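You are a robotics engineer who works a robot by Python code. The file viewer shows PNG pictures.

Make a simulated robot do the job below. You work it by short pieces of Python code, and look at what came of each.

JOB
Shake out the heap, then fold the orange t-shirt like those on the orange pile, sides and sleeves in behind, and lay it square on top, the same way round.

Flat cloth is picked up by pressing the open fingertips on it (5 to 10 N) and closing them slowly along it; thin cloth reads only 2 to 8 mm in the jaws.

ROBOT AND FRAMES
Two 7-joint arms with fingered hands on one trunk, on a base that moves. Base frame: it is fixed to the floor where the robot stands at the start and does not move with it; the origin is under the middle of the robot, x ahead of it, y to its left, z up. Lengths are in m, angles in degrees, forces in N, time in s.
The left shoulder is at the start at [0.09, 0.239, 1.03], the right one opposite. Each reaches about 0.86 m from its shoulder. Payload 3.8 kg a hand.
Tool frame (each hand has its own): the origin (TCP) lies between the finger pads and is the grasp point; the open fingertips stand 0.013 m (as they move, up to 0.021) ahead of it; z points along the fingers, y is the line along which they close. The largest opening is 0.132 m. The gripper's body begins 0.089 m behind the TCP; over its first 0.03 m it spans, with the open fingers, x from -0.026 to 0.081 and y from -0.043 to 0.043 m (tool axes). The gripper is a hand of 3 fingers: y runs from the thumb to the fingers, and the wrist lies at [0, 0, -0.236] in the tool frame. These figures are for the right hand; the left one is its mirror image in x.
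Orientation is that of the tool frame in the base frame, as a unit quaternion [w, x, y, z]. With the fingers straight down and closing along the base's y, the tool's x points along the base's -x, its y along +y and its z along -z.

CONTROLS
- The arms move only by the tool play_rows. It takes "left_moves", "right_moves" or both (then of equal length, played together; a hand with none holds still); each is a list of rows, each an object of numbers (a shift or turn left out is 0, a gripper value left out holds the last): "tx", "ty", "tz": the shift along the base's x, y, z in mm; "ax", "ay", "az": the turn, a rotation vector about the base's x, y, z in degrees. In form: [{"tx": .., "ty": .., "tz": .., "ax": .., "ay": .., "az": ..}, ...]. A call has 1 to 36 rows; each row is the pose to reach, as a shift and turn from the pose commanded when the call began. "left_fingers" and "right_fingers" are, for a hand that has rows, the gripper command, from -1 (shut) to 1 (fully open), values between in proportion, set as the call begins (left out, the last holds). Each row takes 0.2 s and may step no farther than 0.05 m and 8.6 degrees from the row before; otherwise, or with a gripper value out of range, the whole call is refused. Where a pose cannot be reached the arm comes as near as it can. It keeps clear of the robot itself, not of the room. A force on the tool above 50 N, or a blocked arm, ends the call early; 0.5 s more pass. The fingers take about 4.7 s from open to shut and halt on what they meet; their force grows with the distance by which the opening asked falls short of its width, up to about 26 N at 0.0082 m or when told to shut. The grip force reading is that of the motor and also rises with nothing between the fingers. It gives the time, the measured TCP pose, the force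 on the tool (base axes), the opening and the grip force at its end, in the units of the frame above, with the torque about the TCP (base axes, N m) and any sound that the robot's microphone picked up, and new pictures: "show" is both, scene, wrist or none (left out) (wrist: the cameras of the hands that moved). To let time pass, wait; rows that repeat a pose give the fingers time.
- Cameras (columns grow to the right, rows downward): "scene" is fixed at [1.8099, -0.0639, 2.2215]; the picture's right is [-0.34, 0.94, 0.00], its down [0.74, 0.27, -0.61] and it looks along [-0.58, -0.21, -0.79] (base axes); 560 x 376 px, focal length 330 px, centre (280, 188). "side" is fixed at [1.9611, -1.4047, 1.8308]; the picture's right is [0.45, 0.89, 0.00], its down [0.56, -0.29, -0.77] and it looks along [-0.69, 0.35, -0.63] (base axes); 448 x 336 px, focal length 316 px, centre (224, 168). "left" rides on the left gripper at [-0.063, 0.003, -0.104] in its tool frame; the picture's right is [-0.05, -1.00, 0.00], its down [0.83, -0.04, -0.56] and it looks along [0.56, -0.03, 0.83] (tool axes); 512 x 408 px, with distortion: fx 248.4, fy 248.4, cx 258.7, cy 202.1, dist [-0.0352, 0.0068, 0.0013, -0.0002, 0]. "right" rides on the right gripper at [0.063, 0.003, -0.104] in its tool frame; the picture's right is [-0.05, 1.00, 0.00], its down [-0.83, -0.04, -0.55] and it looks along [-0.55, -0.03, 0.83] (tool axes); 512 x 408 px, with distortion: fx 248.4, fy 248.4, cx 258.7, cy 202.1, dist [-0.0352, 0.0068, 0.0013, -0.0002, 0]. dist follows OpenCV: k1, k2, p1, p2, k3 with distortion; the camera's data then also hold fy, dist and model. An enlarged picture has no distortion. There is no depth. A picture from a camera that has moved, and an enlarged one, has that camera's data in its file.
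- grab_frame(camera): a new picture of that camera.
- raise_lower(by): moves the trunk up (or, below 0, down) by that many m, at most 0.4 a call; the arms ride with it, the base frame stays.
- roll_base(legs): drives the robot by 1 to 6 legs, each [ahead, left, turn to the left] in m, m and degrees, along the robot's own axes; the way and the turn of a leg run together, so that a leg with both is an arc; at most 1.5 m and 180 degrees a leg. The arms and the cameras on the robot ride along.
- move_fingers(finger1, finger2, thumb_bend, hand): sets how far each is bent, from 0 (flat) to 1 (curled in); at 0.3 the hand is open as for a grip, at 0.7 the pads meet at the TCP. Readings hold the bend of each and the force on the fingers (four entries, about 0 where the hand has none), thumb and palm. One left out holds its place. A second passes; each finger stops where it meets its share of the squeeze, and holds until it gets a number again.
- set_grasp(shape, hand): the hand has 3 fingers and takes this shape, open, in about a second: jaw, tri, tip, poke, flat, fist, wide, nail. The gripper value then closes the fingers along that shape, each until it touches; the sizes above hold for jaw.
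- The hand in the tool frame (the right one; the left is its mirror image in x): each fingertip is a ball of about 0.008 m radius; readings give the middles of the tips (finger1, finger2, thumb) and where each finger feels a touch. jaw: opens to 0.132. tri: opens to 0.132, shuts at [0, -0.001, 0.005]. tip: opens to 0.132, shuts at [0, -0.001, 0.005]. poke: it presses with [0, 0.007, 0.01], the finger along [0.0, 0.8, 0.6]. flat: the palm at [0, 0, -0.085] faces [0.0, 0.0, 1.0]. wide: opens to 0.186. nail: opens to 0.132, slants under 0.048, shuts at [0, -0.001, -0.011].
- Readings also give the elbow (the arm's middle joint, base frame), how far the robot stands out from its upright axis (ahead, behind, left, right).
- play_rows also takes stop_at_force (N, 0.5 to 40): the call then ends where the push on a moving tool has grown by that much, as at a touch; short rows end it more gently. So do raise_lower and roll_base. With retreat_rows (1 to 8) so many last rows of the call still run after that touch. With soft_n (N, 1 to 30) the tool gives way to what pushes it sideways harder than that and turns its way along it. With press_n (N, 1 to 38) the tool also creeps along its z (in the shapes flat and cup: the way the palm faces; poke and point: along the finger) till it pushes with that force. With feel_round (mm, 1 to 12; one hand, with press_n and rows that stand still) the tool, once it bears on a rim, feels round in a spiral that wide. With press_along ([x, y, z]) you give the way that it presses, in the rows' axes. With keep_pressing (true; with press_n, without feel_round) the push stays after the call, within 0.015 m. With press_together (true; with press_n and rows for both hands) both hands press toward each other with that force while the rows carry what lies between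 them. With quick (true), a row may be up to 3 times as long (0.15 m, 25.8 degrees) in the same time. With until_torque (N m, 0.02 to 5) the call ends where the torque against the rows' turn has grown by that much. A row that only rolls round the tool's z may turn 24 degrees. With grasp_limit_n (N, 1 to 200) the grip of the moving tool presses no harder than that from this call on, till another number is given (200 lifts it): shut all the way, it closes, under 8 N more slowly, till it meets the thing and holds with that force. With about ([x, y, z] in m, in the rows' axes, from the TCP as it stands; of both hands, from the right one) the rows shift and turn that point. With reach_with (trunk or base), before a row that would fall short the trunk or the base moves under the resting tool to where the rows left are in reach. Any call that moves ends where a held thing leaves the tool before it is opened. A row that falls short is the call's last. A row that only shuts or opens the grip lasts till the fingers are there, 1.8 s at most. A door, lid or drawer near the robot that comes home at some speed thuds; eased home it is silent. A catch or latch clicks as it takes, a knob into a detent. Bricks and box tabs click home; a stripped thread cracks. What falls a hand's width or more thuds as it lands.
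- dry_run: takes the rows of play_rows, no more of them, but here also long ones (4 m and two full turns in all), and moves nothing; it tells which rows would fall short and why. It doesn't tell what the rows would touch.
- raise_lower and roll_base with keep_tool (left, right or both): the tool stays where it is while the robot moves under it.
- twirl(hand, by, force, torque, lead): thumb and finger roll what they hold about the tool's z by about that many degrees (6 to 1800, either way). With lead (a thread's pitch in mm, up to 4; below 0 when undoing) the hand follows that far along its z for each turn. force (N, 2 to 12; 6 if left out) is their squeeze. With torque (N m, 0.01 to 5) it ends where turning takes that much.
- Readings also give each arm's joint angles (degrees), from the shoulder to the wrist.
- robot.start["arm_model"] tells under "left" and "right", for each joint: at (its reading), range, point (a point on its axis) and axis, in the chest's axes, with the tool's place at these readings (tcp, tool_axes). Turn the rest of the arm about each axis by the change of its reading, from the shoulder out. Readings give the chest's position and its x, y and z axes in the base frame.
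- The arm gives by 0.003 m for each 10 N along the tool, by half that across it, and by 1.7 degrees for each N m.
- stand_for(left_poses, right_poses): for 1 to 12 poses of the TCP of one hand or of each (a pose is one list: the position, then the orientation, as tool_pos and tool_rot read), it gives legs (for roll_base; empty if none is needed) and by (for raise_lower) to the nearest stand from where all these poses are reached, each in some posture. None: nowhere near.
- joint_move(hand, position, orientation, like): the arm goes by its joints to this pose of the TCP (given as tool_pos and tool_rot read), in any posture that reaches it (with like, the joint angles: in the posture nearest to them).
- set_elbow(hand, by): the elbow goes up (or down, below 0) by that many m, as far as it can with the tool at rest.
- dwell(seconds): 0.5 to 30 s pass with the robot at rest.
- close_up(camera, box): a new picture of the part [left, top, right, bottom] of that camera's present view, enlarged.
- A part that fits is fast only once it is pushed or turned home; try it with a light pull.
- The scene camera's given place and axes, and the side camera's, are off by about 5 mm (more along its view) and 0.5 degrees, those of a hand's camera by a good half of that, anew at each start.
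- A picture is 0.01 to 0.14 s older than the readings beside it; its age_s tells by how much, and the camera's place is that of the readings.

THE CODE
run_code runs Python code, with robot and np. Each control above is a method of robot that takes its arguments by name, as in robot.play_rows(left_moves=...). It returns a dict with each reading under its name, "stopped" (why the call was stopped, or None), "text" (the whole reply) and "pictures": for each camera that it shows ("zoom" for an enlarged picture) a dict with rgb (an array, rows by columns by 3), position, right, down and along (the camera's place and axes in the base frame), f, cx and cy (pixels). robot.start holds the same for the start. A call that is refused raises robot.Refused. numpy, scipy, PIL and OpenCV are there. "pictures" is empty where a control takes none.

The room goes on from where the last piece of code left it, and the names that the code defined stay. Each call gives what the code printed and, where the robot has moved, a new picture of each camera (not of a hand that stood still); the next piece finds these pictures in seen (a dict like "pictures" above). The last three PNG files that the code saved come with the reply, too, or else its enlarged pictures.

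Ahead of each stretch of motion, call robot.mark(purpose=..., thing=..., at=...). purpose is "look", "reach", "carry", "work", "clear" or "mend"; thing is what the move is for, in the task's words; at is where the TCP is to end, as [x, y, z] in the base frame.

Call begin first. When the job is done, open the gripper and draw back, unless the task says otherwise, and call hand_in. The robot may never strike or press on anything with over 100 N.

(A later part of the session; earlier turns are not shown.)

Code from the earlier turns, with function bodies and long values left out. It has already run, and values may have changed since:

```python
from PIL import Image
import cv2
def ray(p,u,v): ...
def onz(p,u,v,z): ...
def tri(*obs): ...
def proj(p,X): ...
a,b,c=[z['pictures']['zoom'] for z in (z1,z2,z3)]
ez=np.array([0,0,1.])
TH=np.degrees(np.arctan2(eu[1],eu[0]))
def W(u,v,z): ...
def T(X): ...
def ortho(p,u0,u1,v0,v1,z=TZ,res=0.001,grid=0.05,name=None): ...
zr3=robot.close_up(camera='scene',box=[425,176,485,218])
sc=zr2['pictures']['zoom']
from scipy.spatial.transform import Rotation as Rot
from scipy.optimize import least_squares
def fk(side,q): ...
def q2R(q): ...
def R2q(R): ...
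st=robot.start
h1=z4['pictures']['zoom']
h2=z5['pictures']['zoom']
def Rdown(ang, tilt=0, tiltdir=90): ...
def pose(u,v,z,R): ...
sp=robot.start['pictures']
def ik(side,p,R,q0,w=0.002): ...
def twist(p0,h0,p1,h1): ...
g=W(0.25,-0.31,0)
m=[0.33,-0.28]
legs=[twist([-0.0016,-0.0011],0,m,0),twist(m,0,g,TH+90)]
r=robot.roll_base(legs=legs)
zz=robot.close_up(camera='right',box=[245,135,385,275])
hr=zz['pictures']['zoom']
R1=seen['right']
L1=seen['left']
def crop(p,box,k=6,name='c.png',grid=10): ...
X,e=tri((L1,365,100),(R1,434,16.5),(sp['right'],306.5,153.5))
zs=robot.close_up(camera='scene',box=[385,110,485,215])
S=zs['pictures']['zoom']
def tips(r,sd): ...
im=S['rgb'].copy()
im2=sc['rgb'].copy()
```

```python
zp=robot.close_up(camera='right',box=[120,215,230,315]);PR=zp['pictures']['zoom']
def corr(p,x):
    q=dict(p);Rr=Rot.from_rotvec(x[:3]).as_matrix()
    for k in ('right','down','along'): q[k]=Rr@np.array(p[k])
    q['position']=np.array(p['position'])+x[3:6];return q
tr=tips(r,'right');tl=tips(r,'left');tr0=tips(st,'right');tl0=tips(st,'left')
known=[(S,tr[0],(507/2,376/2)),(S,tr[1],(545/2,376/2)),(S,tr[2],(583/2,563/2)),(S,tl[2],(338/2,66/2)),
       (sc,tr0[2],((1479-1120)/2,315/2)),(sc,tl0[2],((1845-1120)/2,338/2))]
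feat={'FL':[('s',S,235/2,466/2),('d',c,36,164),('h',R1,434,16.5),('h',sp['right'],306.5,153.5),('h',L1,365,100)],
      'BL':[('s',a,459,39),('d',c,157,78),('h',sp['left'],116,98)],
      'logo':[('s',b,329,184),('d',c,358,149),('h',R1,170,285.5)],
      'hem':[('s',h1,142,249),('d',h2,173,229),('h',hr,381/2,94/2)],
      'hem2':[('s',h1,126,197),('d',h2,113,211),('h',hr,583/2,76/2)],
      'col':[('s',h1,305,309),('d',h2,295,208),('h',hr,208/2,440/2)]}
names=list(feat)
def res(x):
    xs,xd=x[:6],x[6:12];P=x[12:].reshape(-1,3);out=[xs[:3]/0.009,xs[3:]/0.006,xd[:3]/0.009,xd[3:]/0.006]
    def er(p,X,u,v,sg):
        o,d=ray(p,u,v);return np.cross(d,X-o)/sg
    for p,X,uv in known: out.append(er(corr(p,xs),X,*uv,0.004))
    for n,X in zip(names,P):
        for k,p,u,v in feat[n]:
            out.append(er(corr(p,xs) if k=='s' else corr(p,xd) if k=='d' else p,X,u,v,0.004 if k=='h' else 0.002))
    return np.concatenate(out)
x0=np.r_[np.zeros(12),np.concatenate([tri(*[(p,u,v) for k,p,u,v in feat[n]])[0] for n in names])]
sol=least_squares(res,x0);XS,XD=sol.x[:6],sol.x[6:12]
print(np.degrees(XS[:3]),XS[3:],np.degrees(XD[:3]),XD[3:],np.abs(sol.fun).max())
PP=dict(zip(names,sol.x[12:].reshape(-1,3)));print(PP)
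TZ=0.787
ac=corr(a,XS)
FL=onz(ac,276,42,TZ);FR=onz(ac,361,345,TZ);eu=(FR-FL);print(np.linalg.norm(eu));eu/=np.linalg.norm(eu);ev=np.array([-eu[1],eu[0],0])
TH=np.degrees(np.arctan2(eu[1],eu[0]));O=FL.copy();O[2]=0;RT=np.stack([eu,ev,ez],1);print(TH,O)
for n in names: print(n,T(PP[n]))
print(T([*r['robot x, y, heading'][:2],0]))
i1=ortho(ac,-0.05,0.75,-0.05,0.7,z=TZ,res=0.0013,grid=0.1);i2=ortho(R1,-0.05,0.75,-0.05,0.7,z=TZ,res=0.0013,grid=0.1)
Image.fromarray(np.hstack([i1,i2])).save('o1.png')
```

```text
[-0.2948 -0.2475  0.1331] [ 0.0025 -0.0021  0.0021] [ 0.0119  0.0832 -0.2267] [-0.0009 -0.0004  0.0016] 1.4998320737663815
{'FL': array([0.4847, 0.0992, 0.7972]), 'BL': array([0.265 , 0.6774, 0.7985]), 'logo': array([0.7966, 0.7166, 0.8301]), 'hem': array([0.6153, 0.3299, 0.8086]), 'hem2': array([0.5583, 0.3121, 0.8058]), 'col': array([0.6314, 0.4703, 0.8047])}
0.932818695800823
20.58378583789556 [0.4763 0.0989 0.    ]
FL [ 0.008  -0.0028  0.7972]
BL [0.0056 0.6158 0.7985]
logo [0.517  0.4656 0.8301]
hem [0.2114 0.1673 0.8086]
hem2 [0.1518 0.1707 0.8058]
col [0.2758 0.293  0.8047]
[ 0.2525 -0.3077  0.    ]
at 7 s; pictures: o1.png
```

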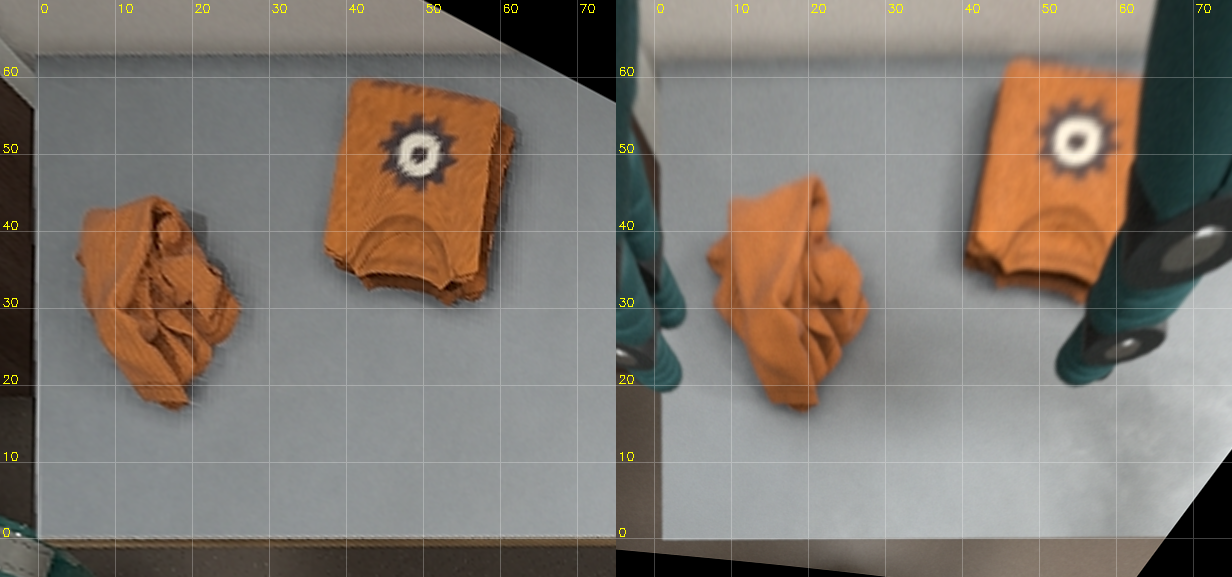

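```python
TZ=0.797
FL=onz(ac,276,42,TZ);FR=onz(ac,361,345,TZ);eu=(FR-FL);print(np.linalg.norm(eu));eu/=np.linalg.norm(eu);ev=np.array([-eu[1],eu[0],0])
TH=np.degrees(np.arctan2(eu[1],eu[0]));O=FL.copy();O[2]=0;RT=np.stack([eu,ev,ez],1);print(TH,O)
print(T([*r['robot x, y, heading'][:2],0]))
for n in names: print(n,T(PP[n]))
def chest(u,v,hd=90):
    Rz=Rot.from_euler('z',TH+hd,degrees=True).as_matrix()
    return W(u,v,0)+Rz@np.array([0.0505,0,1.0377]),Rz@np.array(st['chest axes']).T
def ikT(side,uvz,R,q0,ch):
    cp_,C_=ch
    q,ep,er=ik(side,C_.T@(W(*uvz)-cp_),C_.T@R,np.array(q0,float))
    el=T(C_@fk(side,q)[2][3]+cp_)
    return q,ep,er,el
ch=chest(0.25,-0.22)
for sd,q0,pts in [('right',r['right_joint angles'],[(0.27,0.28,0.82),(0.35,0.45,0.81),(0.37,0.06,0.81),(0.15,0.06,0.81)]),('left',r['left_joint angles'],[(0.05,0.2,0.82),(0.08,0.45,0.81),(0.05,0.06,0.81),(0.25,0.45,0.81)])]:
    for p in pts:
        q=q0
        for ang in ((180,225,270) if sd=='right' else (180,270,360)):
            q,ep,er,el=ikT(sd,p,Rdown(ang),q,ch);print(sd,p,ang,q.round(0),round(ep,3),round(er,1),el.round(2))
```

```text
0.926325654518869
20.58378583789556 [0.4856 0.0978 0.    ]
[ 0.2442 -0.3033  0.    ]
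FL [-0.0003  0.0016  0.7972]
BL [-0.0027  0.6202  0.7985]
logo [0.5087 0.47   0.8301]
hem [0.2031 0.1717 0.8086]
hem2 [0.1434 0.175  0.8058]
col [0.2675 0.2974 0.8047]
right (0.27, 0.28, 0.82) 180 [127.  45. -90.  97. 101. -78. -13.] 0.0 0.0 [0.55 0.19 1.11]
right (0.27, 0.28, 0.82) 225 [126.  45. -88.  97. 100. -80. -57.] 0.0 0.0 [0.55 0.19 1.1 ]
right (0.27, 0.28, 0.82) 270 [ 124.   45.  -86.   97.   99.  -82. -102.] 0.0 0.0 [0.55 0.19 1.1 ]
right (0.35, 0.45, 0.81) 180 [122.  37. -90.  50. 104. -84. -52.] 0.0 0.0 [0.51 0.2  1.07]
right (0.35, 0.45, 0.81) 225 [122.  37. -88.  50. 102. -84. -97.] 0.0 0.0 [0.51 0.2  1.07]
right (0.35, 0.45, 0.81) 270 [ 121.   37.  -87.   50.  101.  -85. -141.] 0.0 0.0 [0.51 0.2  1.07]
right (0.37, 0.06, 0.81) 180 [  87.   47.  -46.  143.   95. -114.   22.] 0.005 7.1 [0.62 0.15 0.93]
right (0.37, 0.06, 0.81) 225 [  87.   47.  -46.  143.   95. -114.  -23.] 0.005 7.1 [0.62 0.15 0.93]
right (0.37, 0.06, 0.81) 270 [  87.   47.  -46.  143.   95. -114.  -68.] 0.005 7.1 [0.62 0.15 0.93]
right (0.15, 0.06, 0.81) 180 [136.  22. -88. 116.  99. -73.  31.] 0.0 0.0 [0.41 0.18 1.13]
right (0.15, 0.06, 0.81) 225 [134.  22. -86. 116.  98. -75. -14.] 0.0 0.0 [0.41 0.19 1.12]
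right (0.15, 0.06, 0.81) 270 [132.  21. -84. 116.  97. -77. -58.] 0.0 0.0 [0.41 0.19 1.11]
left (0.05, 0.2, 0.82) 180 [ 89.  73. -48. 128. -89.  99. -16.] 0.0 0.0 [-0.23  0.09  1.01]
left (0.05, 0.2, 0.82) 270 [ 89.  73. -48. 128. -89.  98.  74.] 0.0 0.0 [-0.23  0.09  1.01]
left (0.05, 0.2, 0.82) 360 [ 90.  74. -50. 128. -89.  97. 164.] 0.0 0.0 [-0.23  0.09  1.02]
left (0.08, 0.45, 0.81) 180 [110.  44. -64.  56. -97.  94. -55.] 0.0 0.0 [-0.07  0.19  1.03]
left (0.08, 0.45, 0.81) 270 [ 108.   43.  -59.   56. -101.   97.   35.] 0.0 0.0 [-0.07  0.19  1.02]
left (0.08, 0.45, 0.81) 360 [ 103.   39.  -44.   55. -114.  103.  123.] 0.0 0.0 [-0.05  0.19  0.99]
left (0.05, 0.06, 0.81) 180 [ 70.  63. -28. 143. -79. 114.   2.] 0.01 12.6 [-0.22  0.08  0.93]
left (0.05, 0.06, 0.81) 270 [ 70.  63. -28. 143. -79. 114.  92.] 0.01 12.5 [-0.22  0.08  0.93]
left (0.05, 0.06, 0.81) 360 [ 75.  77. -37. 143. -76.  98. 171.] 0.011 14.1 [-0.25  0.06  0.99]
left (0.25, 0.45, 0.81) 180 [-65. 146.  87. 101. -98.  22. -24.] 0.099 50.3 [-0.18  0.09  1.08]
left (0.25, 0.45, 0.81) 270 [-65. 146.  87. 101. -98.  22.  66.] 0.099 50.4 [-0.18  0.09  1.08]
left (0.25, 0.45, 0.81) 360 [-65. 146.  87. 101. -98.  22. 156.] 0.099 50.4 [-0.18  0.09  1.08]
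at 7 s; pictures: none, as the robot has not moved
```

```python
x,y,h=r['robot x, y, heading']
r=robot.roll_base(legs=[twist([x,y],h,W(0.25,-0.25,0),TH+90)])
def rep(r):
    print('t',r['clock'],'stopped',r['stopped'],{k:v for k,v in r.items() if not k.startswith(('left_','right_','chest','trunk','robot','stands')) and k not in('text','pictures','clock','stopped')})
    for sd in ('left','right'):
        R=RT.T@q2R(r[sd+'_tool_rot'])
        print(sd,T(r[sd+'_tool_pos']),'z',R[:,2].round(2),'y',R[:,1].round(2),'F',(RT.T@np.array(r[sd+'_contact_force'])).round(1),'open',r[sd+'_opening'],'grip',r[sd+'_finger_force'],'q',np.round(r[sd+'_joint angles']))
    x,y,h=r['robot x, y, heading'];print('base',T([x,y,0])[:2],round(h-TH,1),'chest z',r['chest position'][2])
rep(r)
def zoomat(cam,X,half=0.12,p=None):
    p=p or robot.grab_frame(camera=cam)['pictures'][cam]
    pc=corr(p,XS) if cam=='scene' else corr(p,XD) if cam=='side' else p
    X=W(*X);q=proj(pc,X)[0];d=(X-pc['position'])@pc['along'];hh=half/d*pc['f']
    H,Wd=p['rgb'].shape[:2];hw=min(hh*Wd/H,Wd/2);hh=min(hh,H/2)
    cx=np.clip(q[0],hw,Wd-hw);cy=np.clip(q[1],hh,H-hh)
    z=robot.close_up(camera=cam,box=[int(cx-hw),int(cy-hh),int(cx+hw),int(cy+hh)])['pictures']['zoom']
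    return corr(z,XS) if cam=='scene' else corr(z,XD) if cam=='side' else z
def save(p,name,k=2):
    im=p['rgb'] if isinstance(p,dict) else p
    Image.fromarray(im).resize((int(im.shape[1]*k),int(im.shape[0]*k)),Image.LANCZOS).save(name)
hr2=zoomat('right',(0.21,0.30,0.83),0.10);save(hr2,'z1.png')
```

```text
t 8.7 stopped None {}
left [-0.193   0.0479  1.12  ] z [ 0. -0. -1.] y [-1.  0. -0.] F [ 0.2  0.3 -0.3] open 0.1318 grip 0.0 q [ 74. 144. -24. 102. -42. 108. -81.]
right [0.2311 0.1228 1.1013] z [ 0.01 -0.   -1.  ] y [-1.    0.   -0.01] F [-0.3 -0.2  0.2] open 0.1318 grip 0.1 q [ 156.   44.  -74.   92.  129. -102.   -1.]
base [ 0.251  -0.2469] 89.7 chest z 1.0378
at 9 s; pictures: scene, right, left, side, z1.png
```

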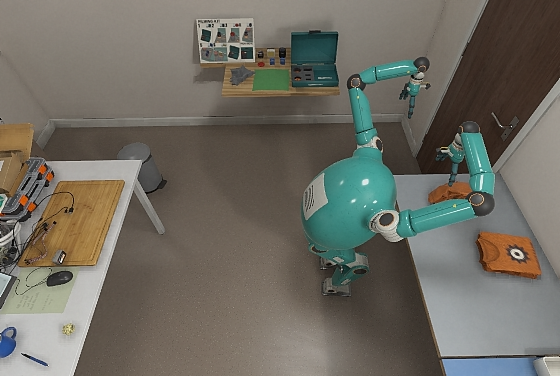

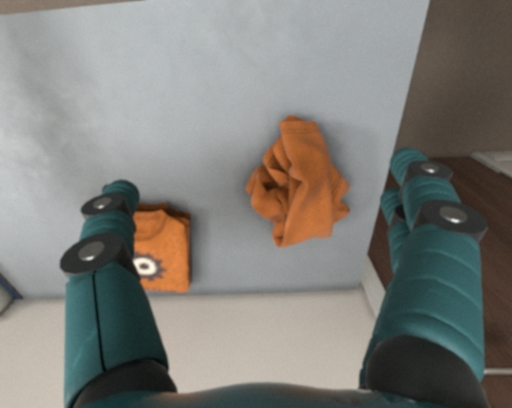

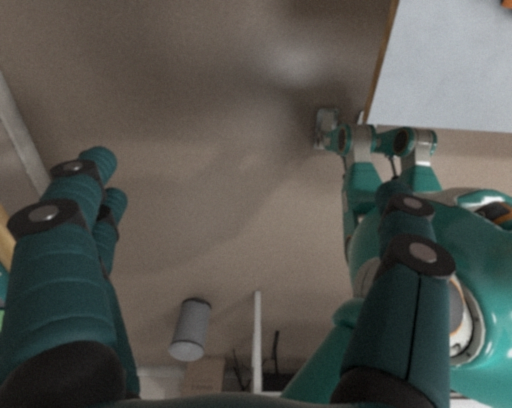

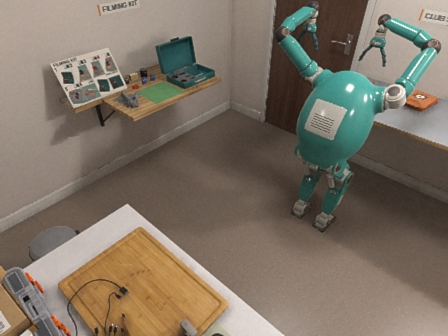

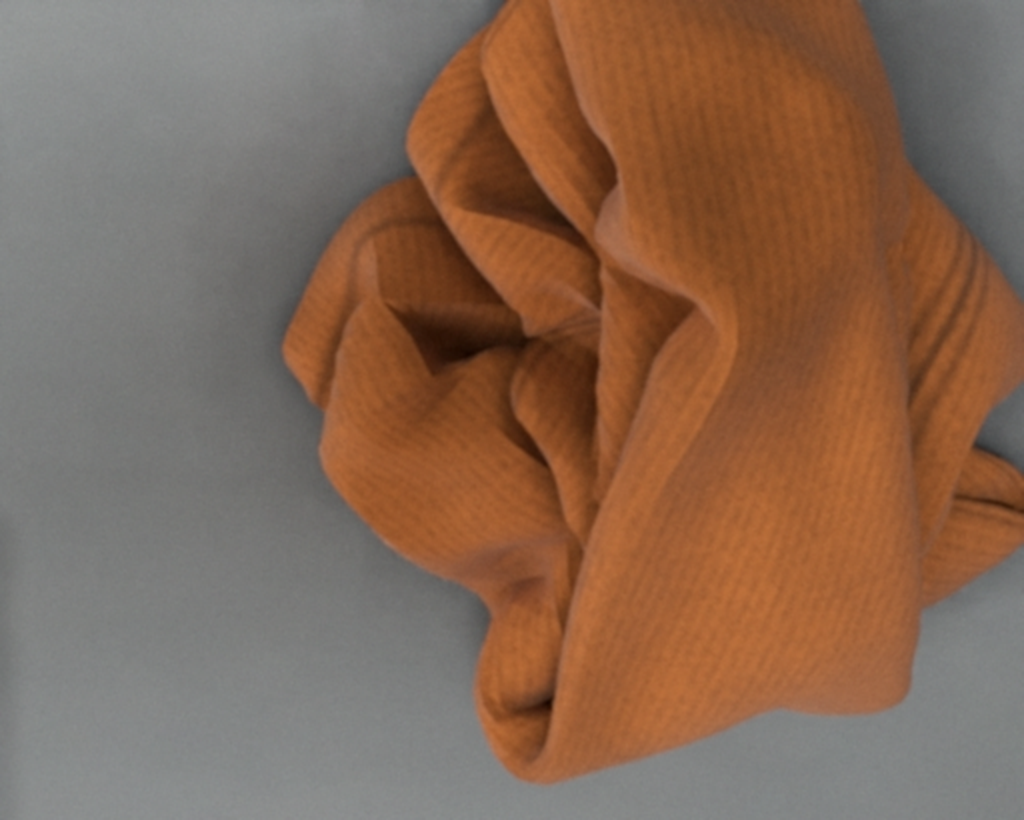

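```python
h3=corr(zr3['pictures']['zoom'],XS);h2c=corr(h2,XD)
for nm,o1,o2,o3 in [('tip',(320,336),(283,352),(208,440)),('pk',(266,280),(372,243),(272,365)),('edge',(352,299),(320,460),(241,520)),('notch',(288,247),(432,375),(326,461))]:
    X,e=tri((h3,*o1),(hr2,o2[0]/2,o2[1]/2),(hr,o3[0]/2,o3[1]/2));print(nm,T(X),np.round(e,4))
i1=ortho(hr2,0.12,0.32,0.22,0.42,z=0.835,res=0.0004,grid=0.02);i2=ortho(h3,0.12,0.32,0.22,0.42,z=0.835,res=0.0004,grid=0.02);i3=ortho(h2c,0.12,0.32,0.22,0.42,z=0.835,res=0.0004,grid=0.02)
Image.fromarray(np.hstack([i1,i2,i3])).save('o1.png')
```

```text
tip [0.2681 0.2954 0.8047] [0.0034 0.001  0.0024]
pk [0.2435 0.2584 0.8242] [0.0092 0.0038 0.0055]
edge [0.2587 0.3099 0.8299] [0.0002 0.0012 0.0011]
notch [0.2296 0.2796 0.8407] [0.0007 0.0013 0.0006]
at 9 s; pictures: o1.png
```

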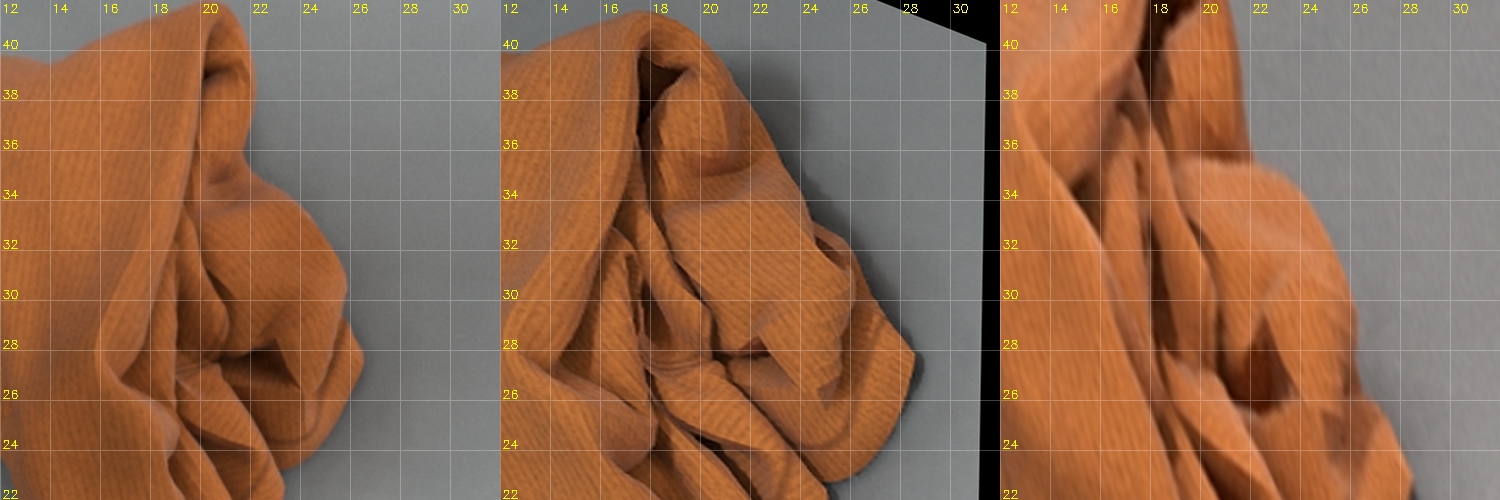

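```python
from scipy.spatial.transform import Slerp
from scipy.interpolate import PchipInterpolator, CubicSpline
def now(sd): return T(r[sd+'_tool_pos']),q2R(r[sd+'_tool_rot'])
def curve(sd,wps,N=400,ts=None):
    p0,R0=now(sd);P=[p0];Rs=[R0]
    for w in wps:
        p,R=w
        P.append(np.array(p,float) if p is not None else P[-1]);Rs.append(R if R is not None else Rs[-1])
    P=np.array(P)
    d=[max(np.linalg.norm(P[i+1]-P[i])/0.05,np.degrees(Rot.from_matrix(Rs[i+1]@Rs[i].T).magnitude())/8.6,1e-3) for i in range(len(P)-1)]
    t=np.r_[0,np.cumsum(d)] if ts is None else np.array(ts,float);t=t/t[-1]
    f=PchipInterpolator(t,P) if len(P)>2 else (lambda s:P[0]+np.outer(s,P[1]-P[0]))
    sl=Slerp(t,Rot.from_matrix(np.array(Rs)))
    return p0,R0,f,sl
def ease(n,e=0.25):
    s=np.linspace(0,1,1001);v=np.minimum(1,np.minimum(s,1-s)/e+0.15) if e>0 else np.ones_like(s)
    c_=np.cumsum(v);c_=(c_-c_[0])/(c_[-1]-c_[0]);return np.interp(np.arange(1,n+1)/n,s,c_)
def mkrows(cv,s):
    p0,R0,f,sl=cv;P=f(s);Rs=sl(np.clip(s,0,1));rows=[]
    dp=np.linalg.norm(np.diff(np.vstack([p0,P]),axis=0),axis=1).max()
    al=Rot.concatenate([Rot.from_matrix(R0),Rs]);da=np.degrees((al[1:]*al[:-1].inv()).magnitude()).max()
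    for p,R in zip(P,Rs):
        d=RT@(p-p0)*1000;av=np.degrees((R*Rot.from_matrix(R0).inv()).as_rotvec())
        rows.append(dict(tx=float(d[0]),ty=float(d[1]),tz=float(d[2]),ax=float(av[0]),ay=float(av[1]),az=float(av[2])))
    return rows,dp,da
def plan(left=None,right=None,step=0.04,astep=8.0,n=None,e=0.25,hold=0,ts=None):
    cv={sd:curve(sd,w,ts=ts) for sd,w in (('left',left),('right',right)) if w}
    for k in range(n or 1,37):
        out={sd:mkrows(c_,ease(k,e)) for sd,c_ in cv.items()}
        if all(o[1]<=step and o[2]<=astep for o in out.values()): break
    else: raise Exception('too long %s'%[(o[1],o[2]) for o in out.values()])
    return {sd+'_moves':o[0]+[o[0][-1]]*hold for sd,o in out.items()}
def g(w): return float(np.clip(2*w/0.132-1,-1,1))
def go(pl,**kw):
    global r
    r=robot.play_rows(**pl,**kw);rep(r);return r
def dry(pl):
    print('rows',len(list(pl.values())[0]),robot.dry_run(**pl)['text'])
def mark(purpose,thing,uvz): robot.mark(purpose=purpose,thing=thing,at=[float(x) for x in W(*uvz)])
pl=plan(right=[((0.25,0.28,0.95),Rdown(180,4)),((0.25,0.298,0.875),Rdown(180,5))]);dry(pl)
mark('reach','orange t-shirt in the heap (shoulder)',(0.25,0.30,0.826))
go(pl,right_fingers=g(0.055))
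print(r['right_fingertips'])
```

```text
rows 10 every row is in reach
right fingertips at the last pose, as now bent (base frame): [[0.55, 0.427, 0.869], [0.541, 0.449, 0.871], [0.685, 0.49, 0.871]]
t 11.0 stopped None {"right joints allow a turn about the tool's z of": [220.0, -150.0]}
left [-0.1933  0.047   1.1203] z [-0. -0. -1.] y [-1.  0.  0.] F [0.3 0.2 0. ] open 0.1318 grip 0.0 q [ 74. 144. -24. 102. -42. 108. -81.]
right [0.2504 0.2968 0.8746] z [-0.    0.09 -1.  ] y [-1. -0.  0.] F [-0.1 -0.2  0.4] open 0.0547 grip 0.0 q [131.  41. -86.  86. 101. -83. -18.]
base [ 0.251  -0.2467] 89.7 chest z 1.0371
[[0.0126, 0.0345, 0.0044], [-0.012, 0.0344, 0.0046], [-0.0001, -0.0357, 0.0033]]
at 11 s; pictures: scene, right, side
```

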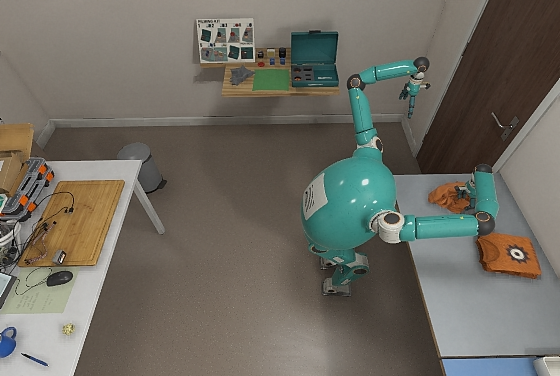

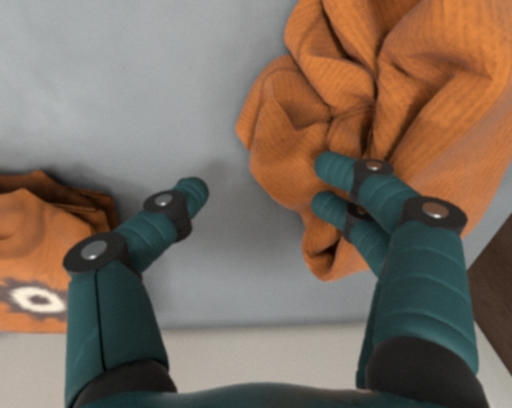

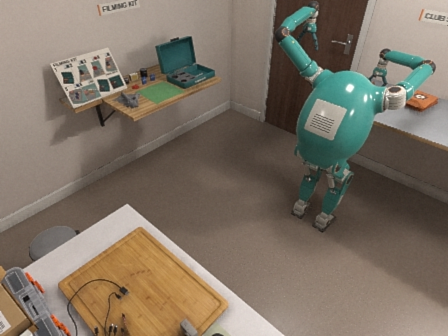

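```python
z=robot.close_up(camera='right',box=[200,40,400,230]);hr3=z['pictures']['zoom'];save(hr3,'z1.png')
```

```text
at 11 s; pictures: z1.png
```

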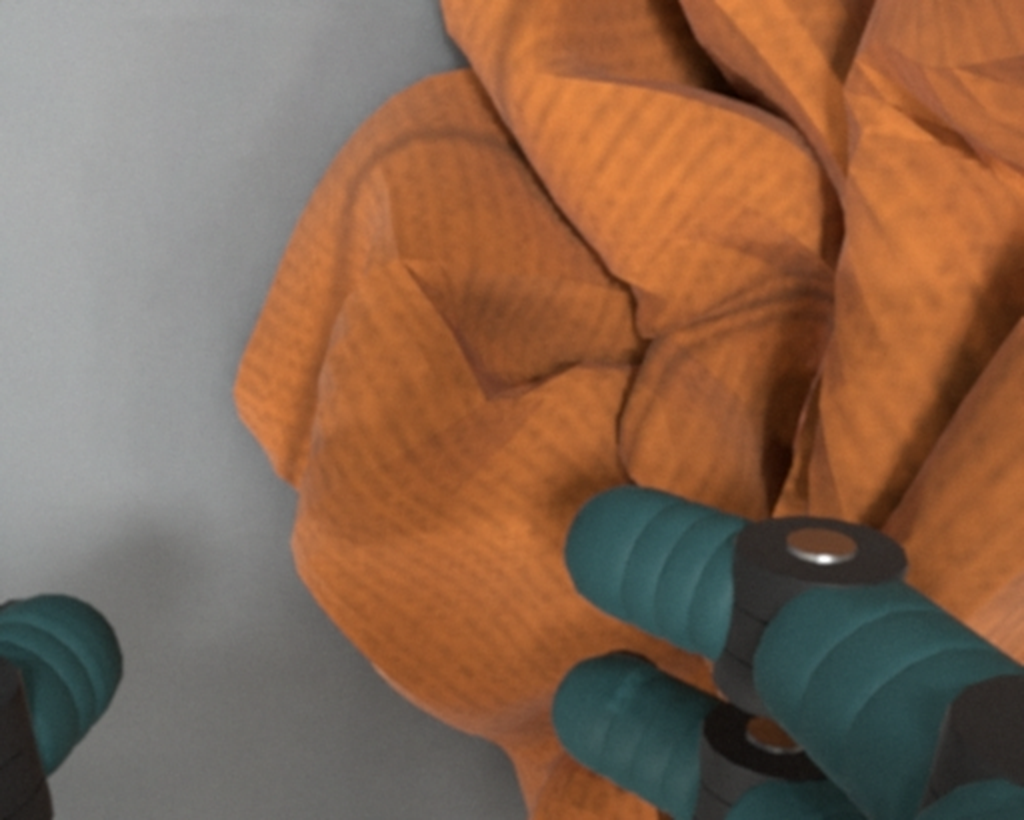

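```python
go(plan(right=[((0.252,0.305,0.822),None)],step=0.015),stop_at_force=6)
go({'right_moves':[{}]*8},right_fingers=-1)
print(r['right_finger forces'],r['right_fingertips'])
```

```text
t 13.6 stopped None {"right joints allow a turn about the tool's z of": [190.0, -150.0]}
left [-0.1933  0.047   1.1202] z [-0. -0. -1.] y [-1.  0.  0.] F [0.3 0.1 0.1] open 0.1318 grip 0.1 q [ 74. 144. -24. 102. -42. 108. -81.]
right [0.2512 0.3052 0.8225] z [-0.    0.09 -1.  ] y [-1. -0.  0.] F [ 0.  -0.2  1. ] open 0.0551 grip 0.0 q [127.  39. -89.  85.  97. -79. -18.]
base [ 0.2511 -0.2466] 89.7 chest z 1.0379
t 18.0 stopped None {"right joints allow a turn about the tool's z of": [190.0, -150.0]}
left [-0.1934  0.047   1.1202] z [-0. -0. -1.] y [-1.  0.  0.] F [0.4 0.1 0.1] open 0.1318 grip 0.1 q [ 74. 144. -24. 102. -42. 108. -81.]
right [0.2512 0.3052 0.8228] z [-0.    0.09 -1.  ] y [-1. -0.  0.] F [-0.7 -0.4  1.3] open 0.0 grip 25.6 q [127.  39. -89.  85.  97. -79. -18.]
base [ 0.251  -0.2467] 89.7 chest z 1.0379
[0.0, 0.0, 0.1, 0.0, 0.0, 0.0] [[0.0114, 0.006, 0.006], [-0.012, 0.0075, 0.0054], [0.0006, -0.0071, 0.0053]]
at 18 s; pictures: scene, right, side
```

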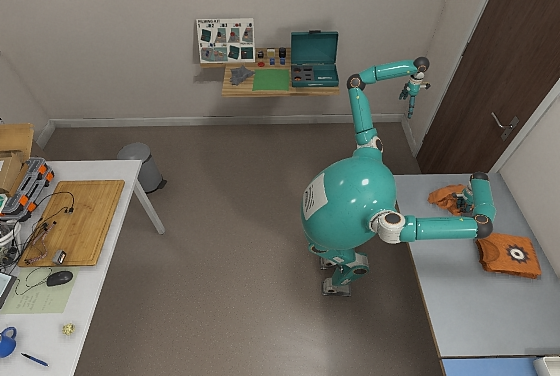

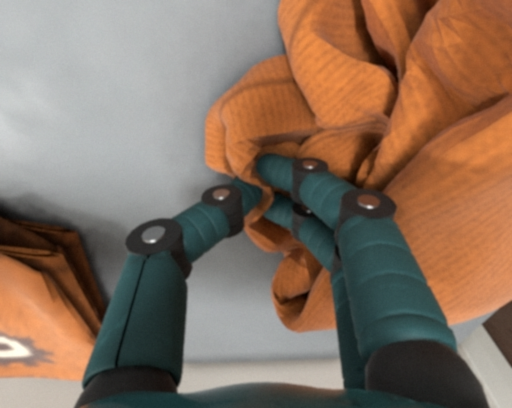

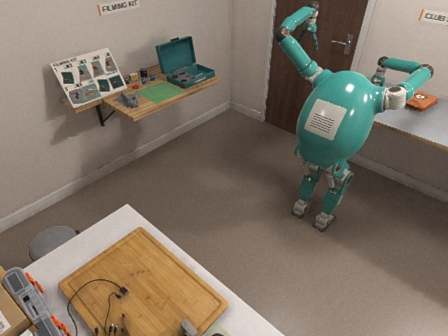

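```python
mark('work','shake out the heap: lift the t-shirt',(0.25,0.22,1.38))
go(plan(right=[((0.25,0.29,0.99),Rdown(180,15))],step=0.03))
```

```text
t 20.0 stopped None {"right joints allow a turn about the tool's z of": [190.0, -150.0]}
left [-0.1934  0.047   1.1202] z [-0. -0. -1.] y [-1.  0.  0.] F [0.4 0.2 0.2] open 0.1318 grip 0.0 q [ 74. 144. -24. 102. -42. 108. -81.]
right [0.2503 0.2899 0.9898] z [-0.    0.26 -0.97] y [-1.  0.  0.] F [-0.1  0.1  0.4] open 0.0 grip 26.2 q [143.  45. -84.  90. 102. -89. -14.]
base [ 0.251  -0.2467] 89.7 chest z 1.0374
at 20 s; pictures: scene, right, side
```

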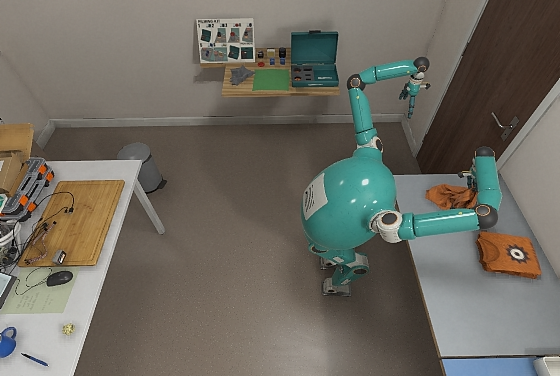

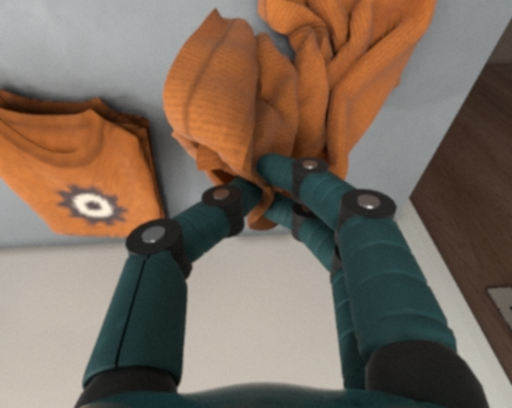

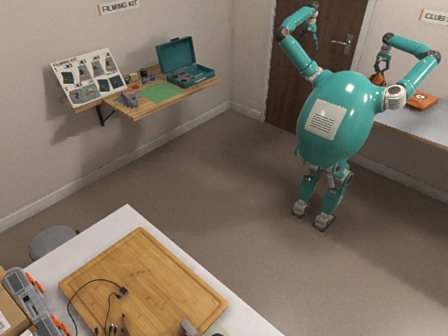

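```python
pl=plan(right=[((0.24,0.24,1.22),Rdown(200,45,110)),((0.26,0.20,1.42),Rdown(210,70,120))],
        left=[((-0.12,0.10,1.16),Rdown(150,25,45)),((-0.04,0.10,1.22),Rdown(120,70,30))]);dry(pl)
ch=chest(0.251,-0.247)
print(ikT('right',(0.26,0.20,1.42),Rdown(210,70,120),r['right_joint angles'],ch))
print(ikT('left',(-0.04,0.10,1.22),Rdown(120,70,30),r['left_joint angles'],ch))
```

```text
rows 14 every row is in reach
left fingertips at the last pose, as now bent (base frame): [[0.362, 0.231, 1.229], [0.357, 0.225, 1.207], [0.474, 0.133, 1.219]]
right fingertips at the last pose, as now bent (base frame): [[0.654, 0.373, 1.407], [0.647, 0.377, 1.429], [0.659, 0.385, 1.418]]
(array([164.7726,  56.8485, -51.6736,  88.832 ,  84.6586, -89.8686,
       -41.9095]), np.float64(1.0196105651678041e-05), np.float64(0.0022448449664229236), array([0.5852, 0.0403, 1.2946]))
(array([ 119.8155,  139.5635,  -54.352 ,  114.9986,   -9.3352,   66.1864,
       -131.9464]), np.float64(2.885137565193232e-07), np.float64(0.0006912181571190844), array([-0.2733, -0.2581,  1.1372]))
at 21 s; pictures: scene, side
```

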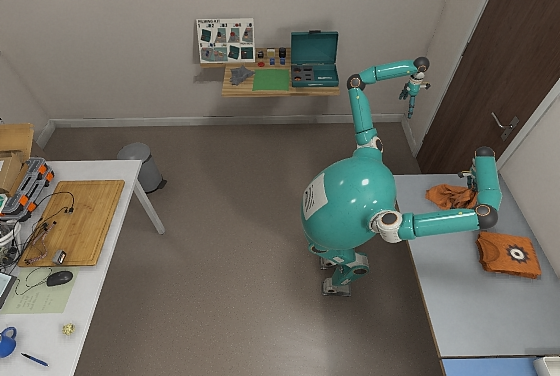

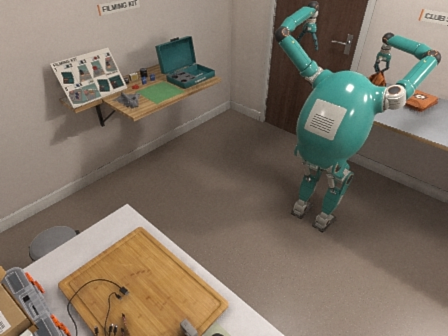

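```python
pl=plan(right=[((0.24,0.24,1.22),Rdown(200,45,110)),((0.26,0.20,1.42),Rdown(215,75,125))],
        left=[((-0.12,0.09,1.13),Rdown(240,22,30)),((-0.02,0.11,1.17),Rdown(295,55,25))]);dry(pl)
go(pl,left_fingers=g(0.07))
mark('work','shake out the t-shirt',(0.26,0.20,1.42))
def row(du=0,dv=0,dz=0):
    d=RT@np.array([du,dv,dz])*1000;return dict(tx=float(d[0]),ty=float(d[1]),tz=float(d[2]))
sh=[row(0,0,0.04),row(0,0.02,-0.06),row(0,-0.02,0.05),row(0,0.02,-0.06),row(0,-0.02,0.05),row(0,0.02,-0.06),row(0,0,0.02),row(),row(),row(),row(),row()]
go({'right_moves':sh},quick=True)
```

```text
rows 20 every row is in reach
left fingertips at the last pose, as now bent (base frame): [[0.479, 0.14, 1.157], [0.489, 0.15, 1.177], [0.377, 0.249, 1.168]]
right fingertips at the last pose, as now bent (base frame): [[0.653, 0.373, 1.407], [0.647, 0.376, 1.43], [0.659, 0.385, 1.419]]
t 25.9 stopped None {"left joints allow a turn about the tool's z of": [240.0, -140.0], "right joints allow a turn about the tool's z of": [230.0, -130.0]}
left [-0.0203  0.1102  1.1701] z [ 0.74  0.35 -0.57] y [ 0.43 -0.91  0.  ] F [ 0.3 -0.4 -0.1] open 0.0716 grip 0.1 q [101. 136. -41. 114. -12.  71.  46.]
right [0.2598 0.2005 1.4201] z [-0.55  0.8  -0.25] y [-0.82 -0.57 -0.  ] F [-0.5  0.3 -0.9] open 0.0 grip 26.4 q [156.  57. -41.  94.  79. -87. -44.]
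base [ 0.251  -0.2467] 89.7 chest z 1.0377
t 29.2 stopped None {"right joints allow a turn about the tool's z of": [230.0, -130.0]}
left [-0.02    0.1099  1.1702] z [ 0.74  0.35 -0.57] y [ 0.43 -0.9   0.  ] F [ 0.5 -0.4 -0.1] open 0.0716 grip 0.0 q [101. 136. -41. 114. -12.  71.  45.]
right [0.2593 0.2001 1.4201] z [-0.55  0.79 -0.26] y [-0.82 -0.57 -0.  ] F [-0.7  0.3 -0.4] open 0.0 grip 25.9 q [156.  56. -41.  94.  79. -88. -44.]
base [ 0.251  -0.2467] 89.7 chest z 1.0381
at 30 s; pictures: scene, right, left, side
```

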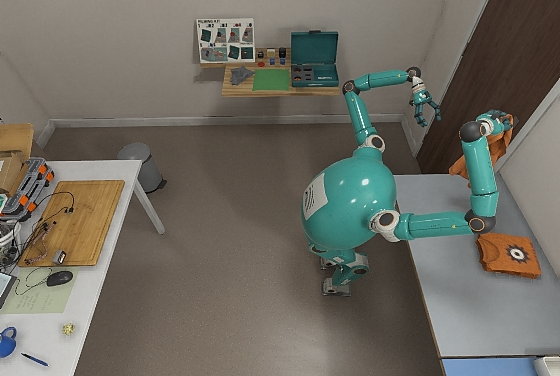

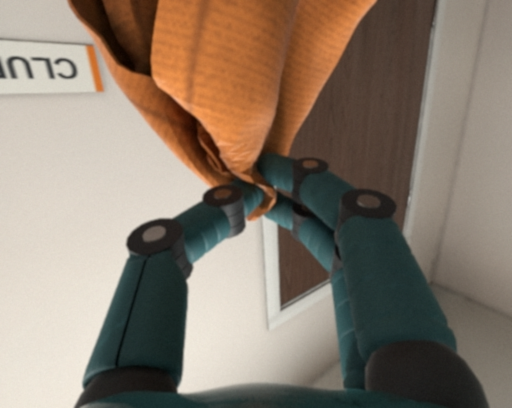

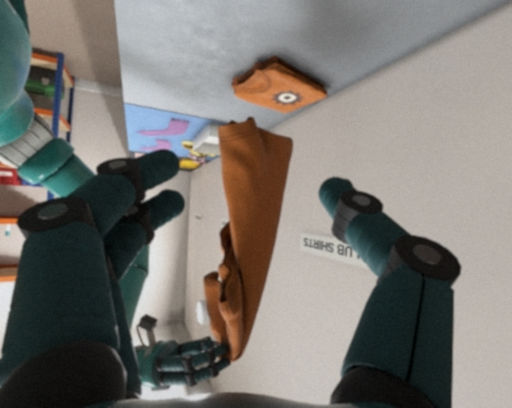

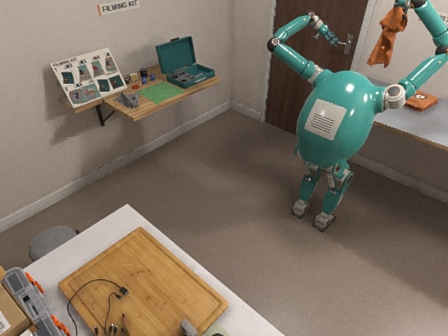

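```python
A1=robot.close_up(camera='left',box=[150,105,340,375])['pictures']['zoom']
A2=corr(robot.close_up(camera='side',box=[350,0,440,75])['pictures']['zoom'],XD)
A3=corr(robot.close_up(camera='scene',box=[435,100,535,190])['pictures']['zoom'],XS)
save(np.ascontiguousarray(A1['rgb'][::-1,::-1]),'z1.png');save(A2,'z2.png',2.4);save(A3,'z3.png')
```

```text
at 32 s; pictures: z1.png, z2.png, z3.png
```

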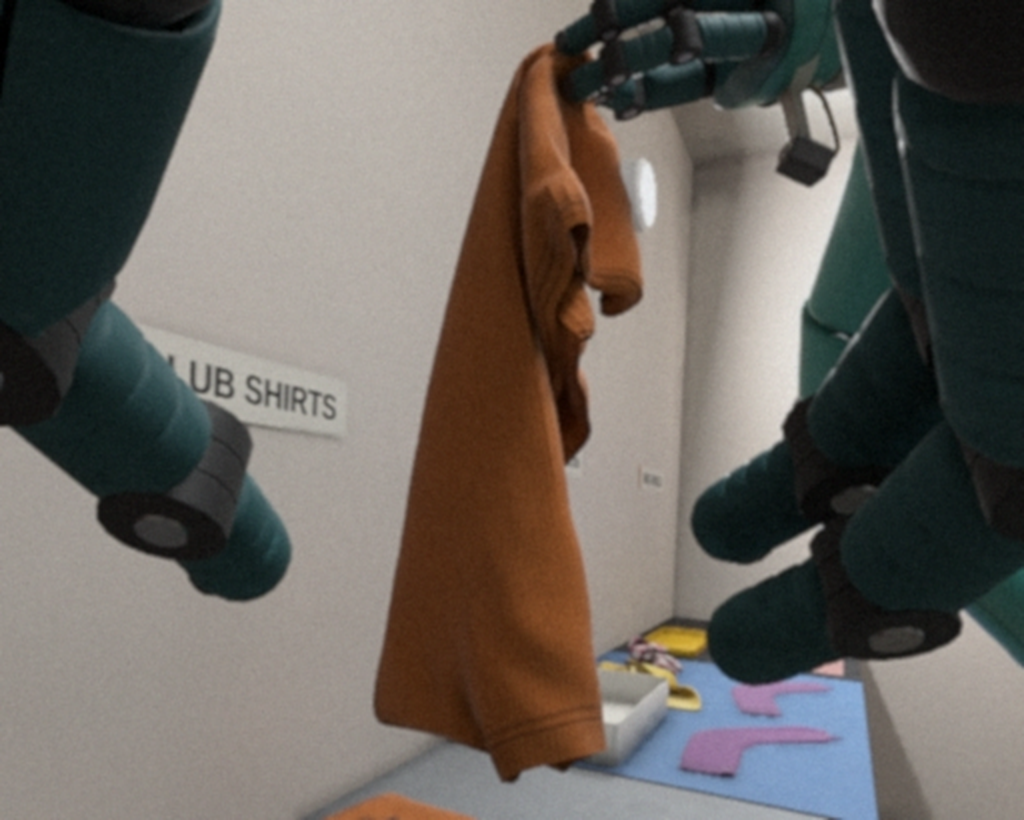

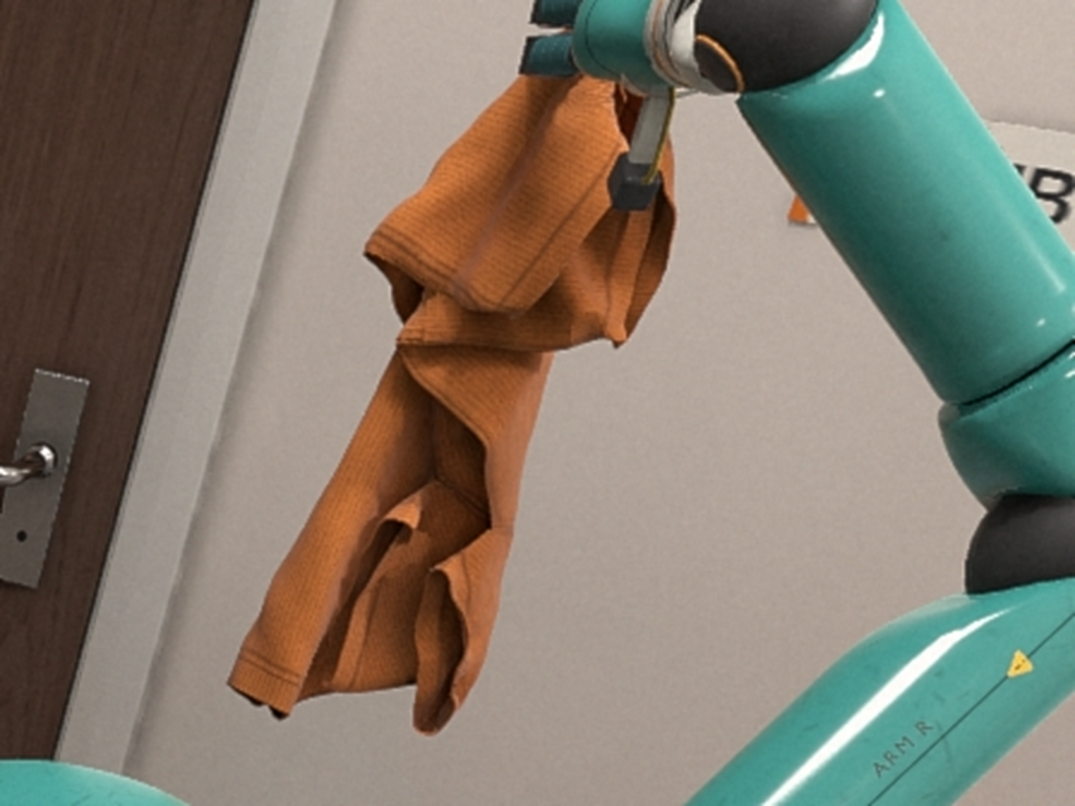

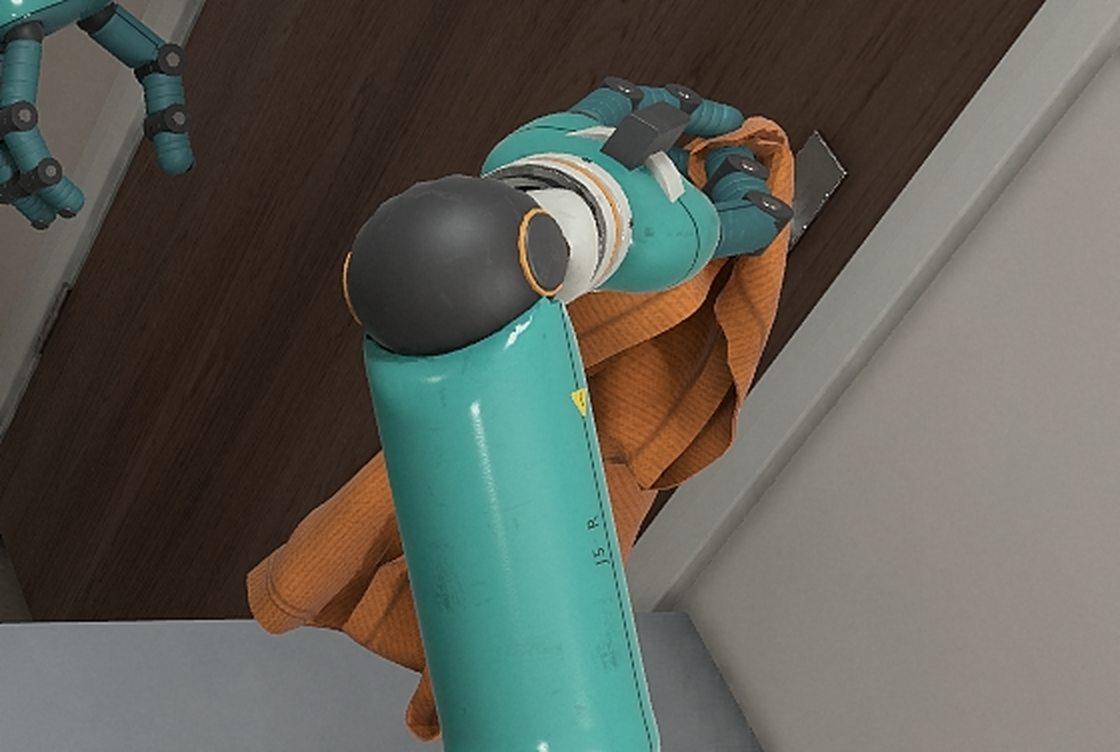

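```python
def enh(im,gam=0.65):
    return (255*(im/255.)**gam).astype(np.uint8)
def avgzoom(cam,box,n=3):
    zs=[robot.close_up(camera=cam,box=box)['pictures']['zoom'] for i in range(n)]
    z=dict(zs[-1]);z['rgb']=np.mean([q['rgb'] for q in zs],0).astype(np.uint8)
    return corr(z,XS) if cam=='scene' else corr(z,XD) if cam=='side' else z
def flip(p):
    q=dict(p);H,Wd=p['rgb'].shape[:2];q['rgb']=np.ascontiguousarray(p['rgb'][::-1,::-1]);q['right']=-np.array(p['right']);q['down']=-np.array(p['down']);q['cx']=Wd-1-p['cx'];q['cy']=H-1-p['cy'];return q
B1=flip(avgzoom('left',[180,205,280,345]));B2=avgzoom('side',[355,15,425,70]);B3=avgzoom('scene',[440,135,500,185],1)
save(enh(B1['rgb']),'z1.png');save(enh(B2['rgb'],0.8),'z2.png',2.4);save(enh(B3['rgb'],0.8),'z3.png')
A1f=flip(A1)
for nm,o1,o2 in [('cuffA',(640,295),(365,252)),('hem',(603,752),(228,684)),('B',(592,335),(398,345))]:
    X,e=tri((A1f,o1[0]/2,o1[1]/2),(A2,o2[0]/2.4,o2[1]/2.4));print(nm,T(X),np.round(e,4))
for nm,o1,o2 in [('tipB',(645,488),(620,345)),('hem',(247,578),(228,684)),('low',(425,738),(428,733))]:
    X,e=tri((A3,o1[0]/2,o1[1]/2),(A2,o2[0]/2.4,o2[1]/2.4));print(nm,T(X),np.round(e,4))
```

```text
cuffA [0.2052 0.1457 1.2977] [0.0177 0.0177]
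hem [0.194  0.1459 1.0739] [0.0003 0.0003]
B [0.2243 0.1695 1.2669] [0.0009 0.0009]
tipB [0.3226 0.2188 1.2759] [0.0019 0.0019]
hem [0.191  0.1589 1.0677] [0.0016 0.0016]
low [0.288  0.233  1.0436] [0.0004 0.0004]
at 32 s; pictures: z1.png, z2.png, z3.png
```

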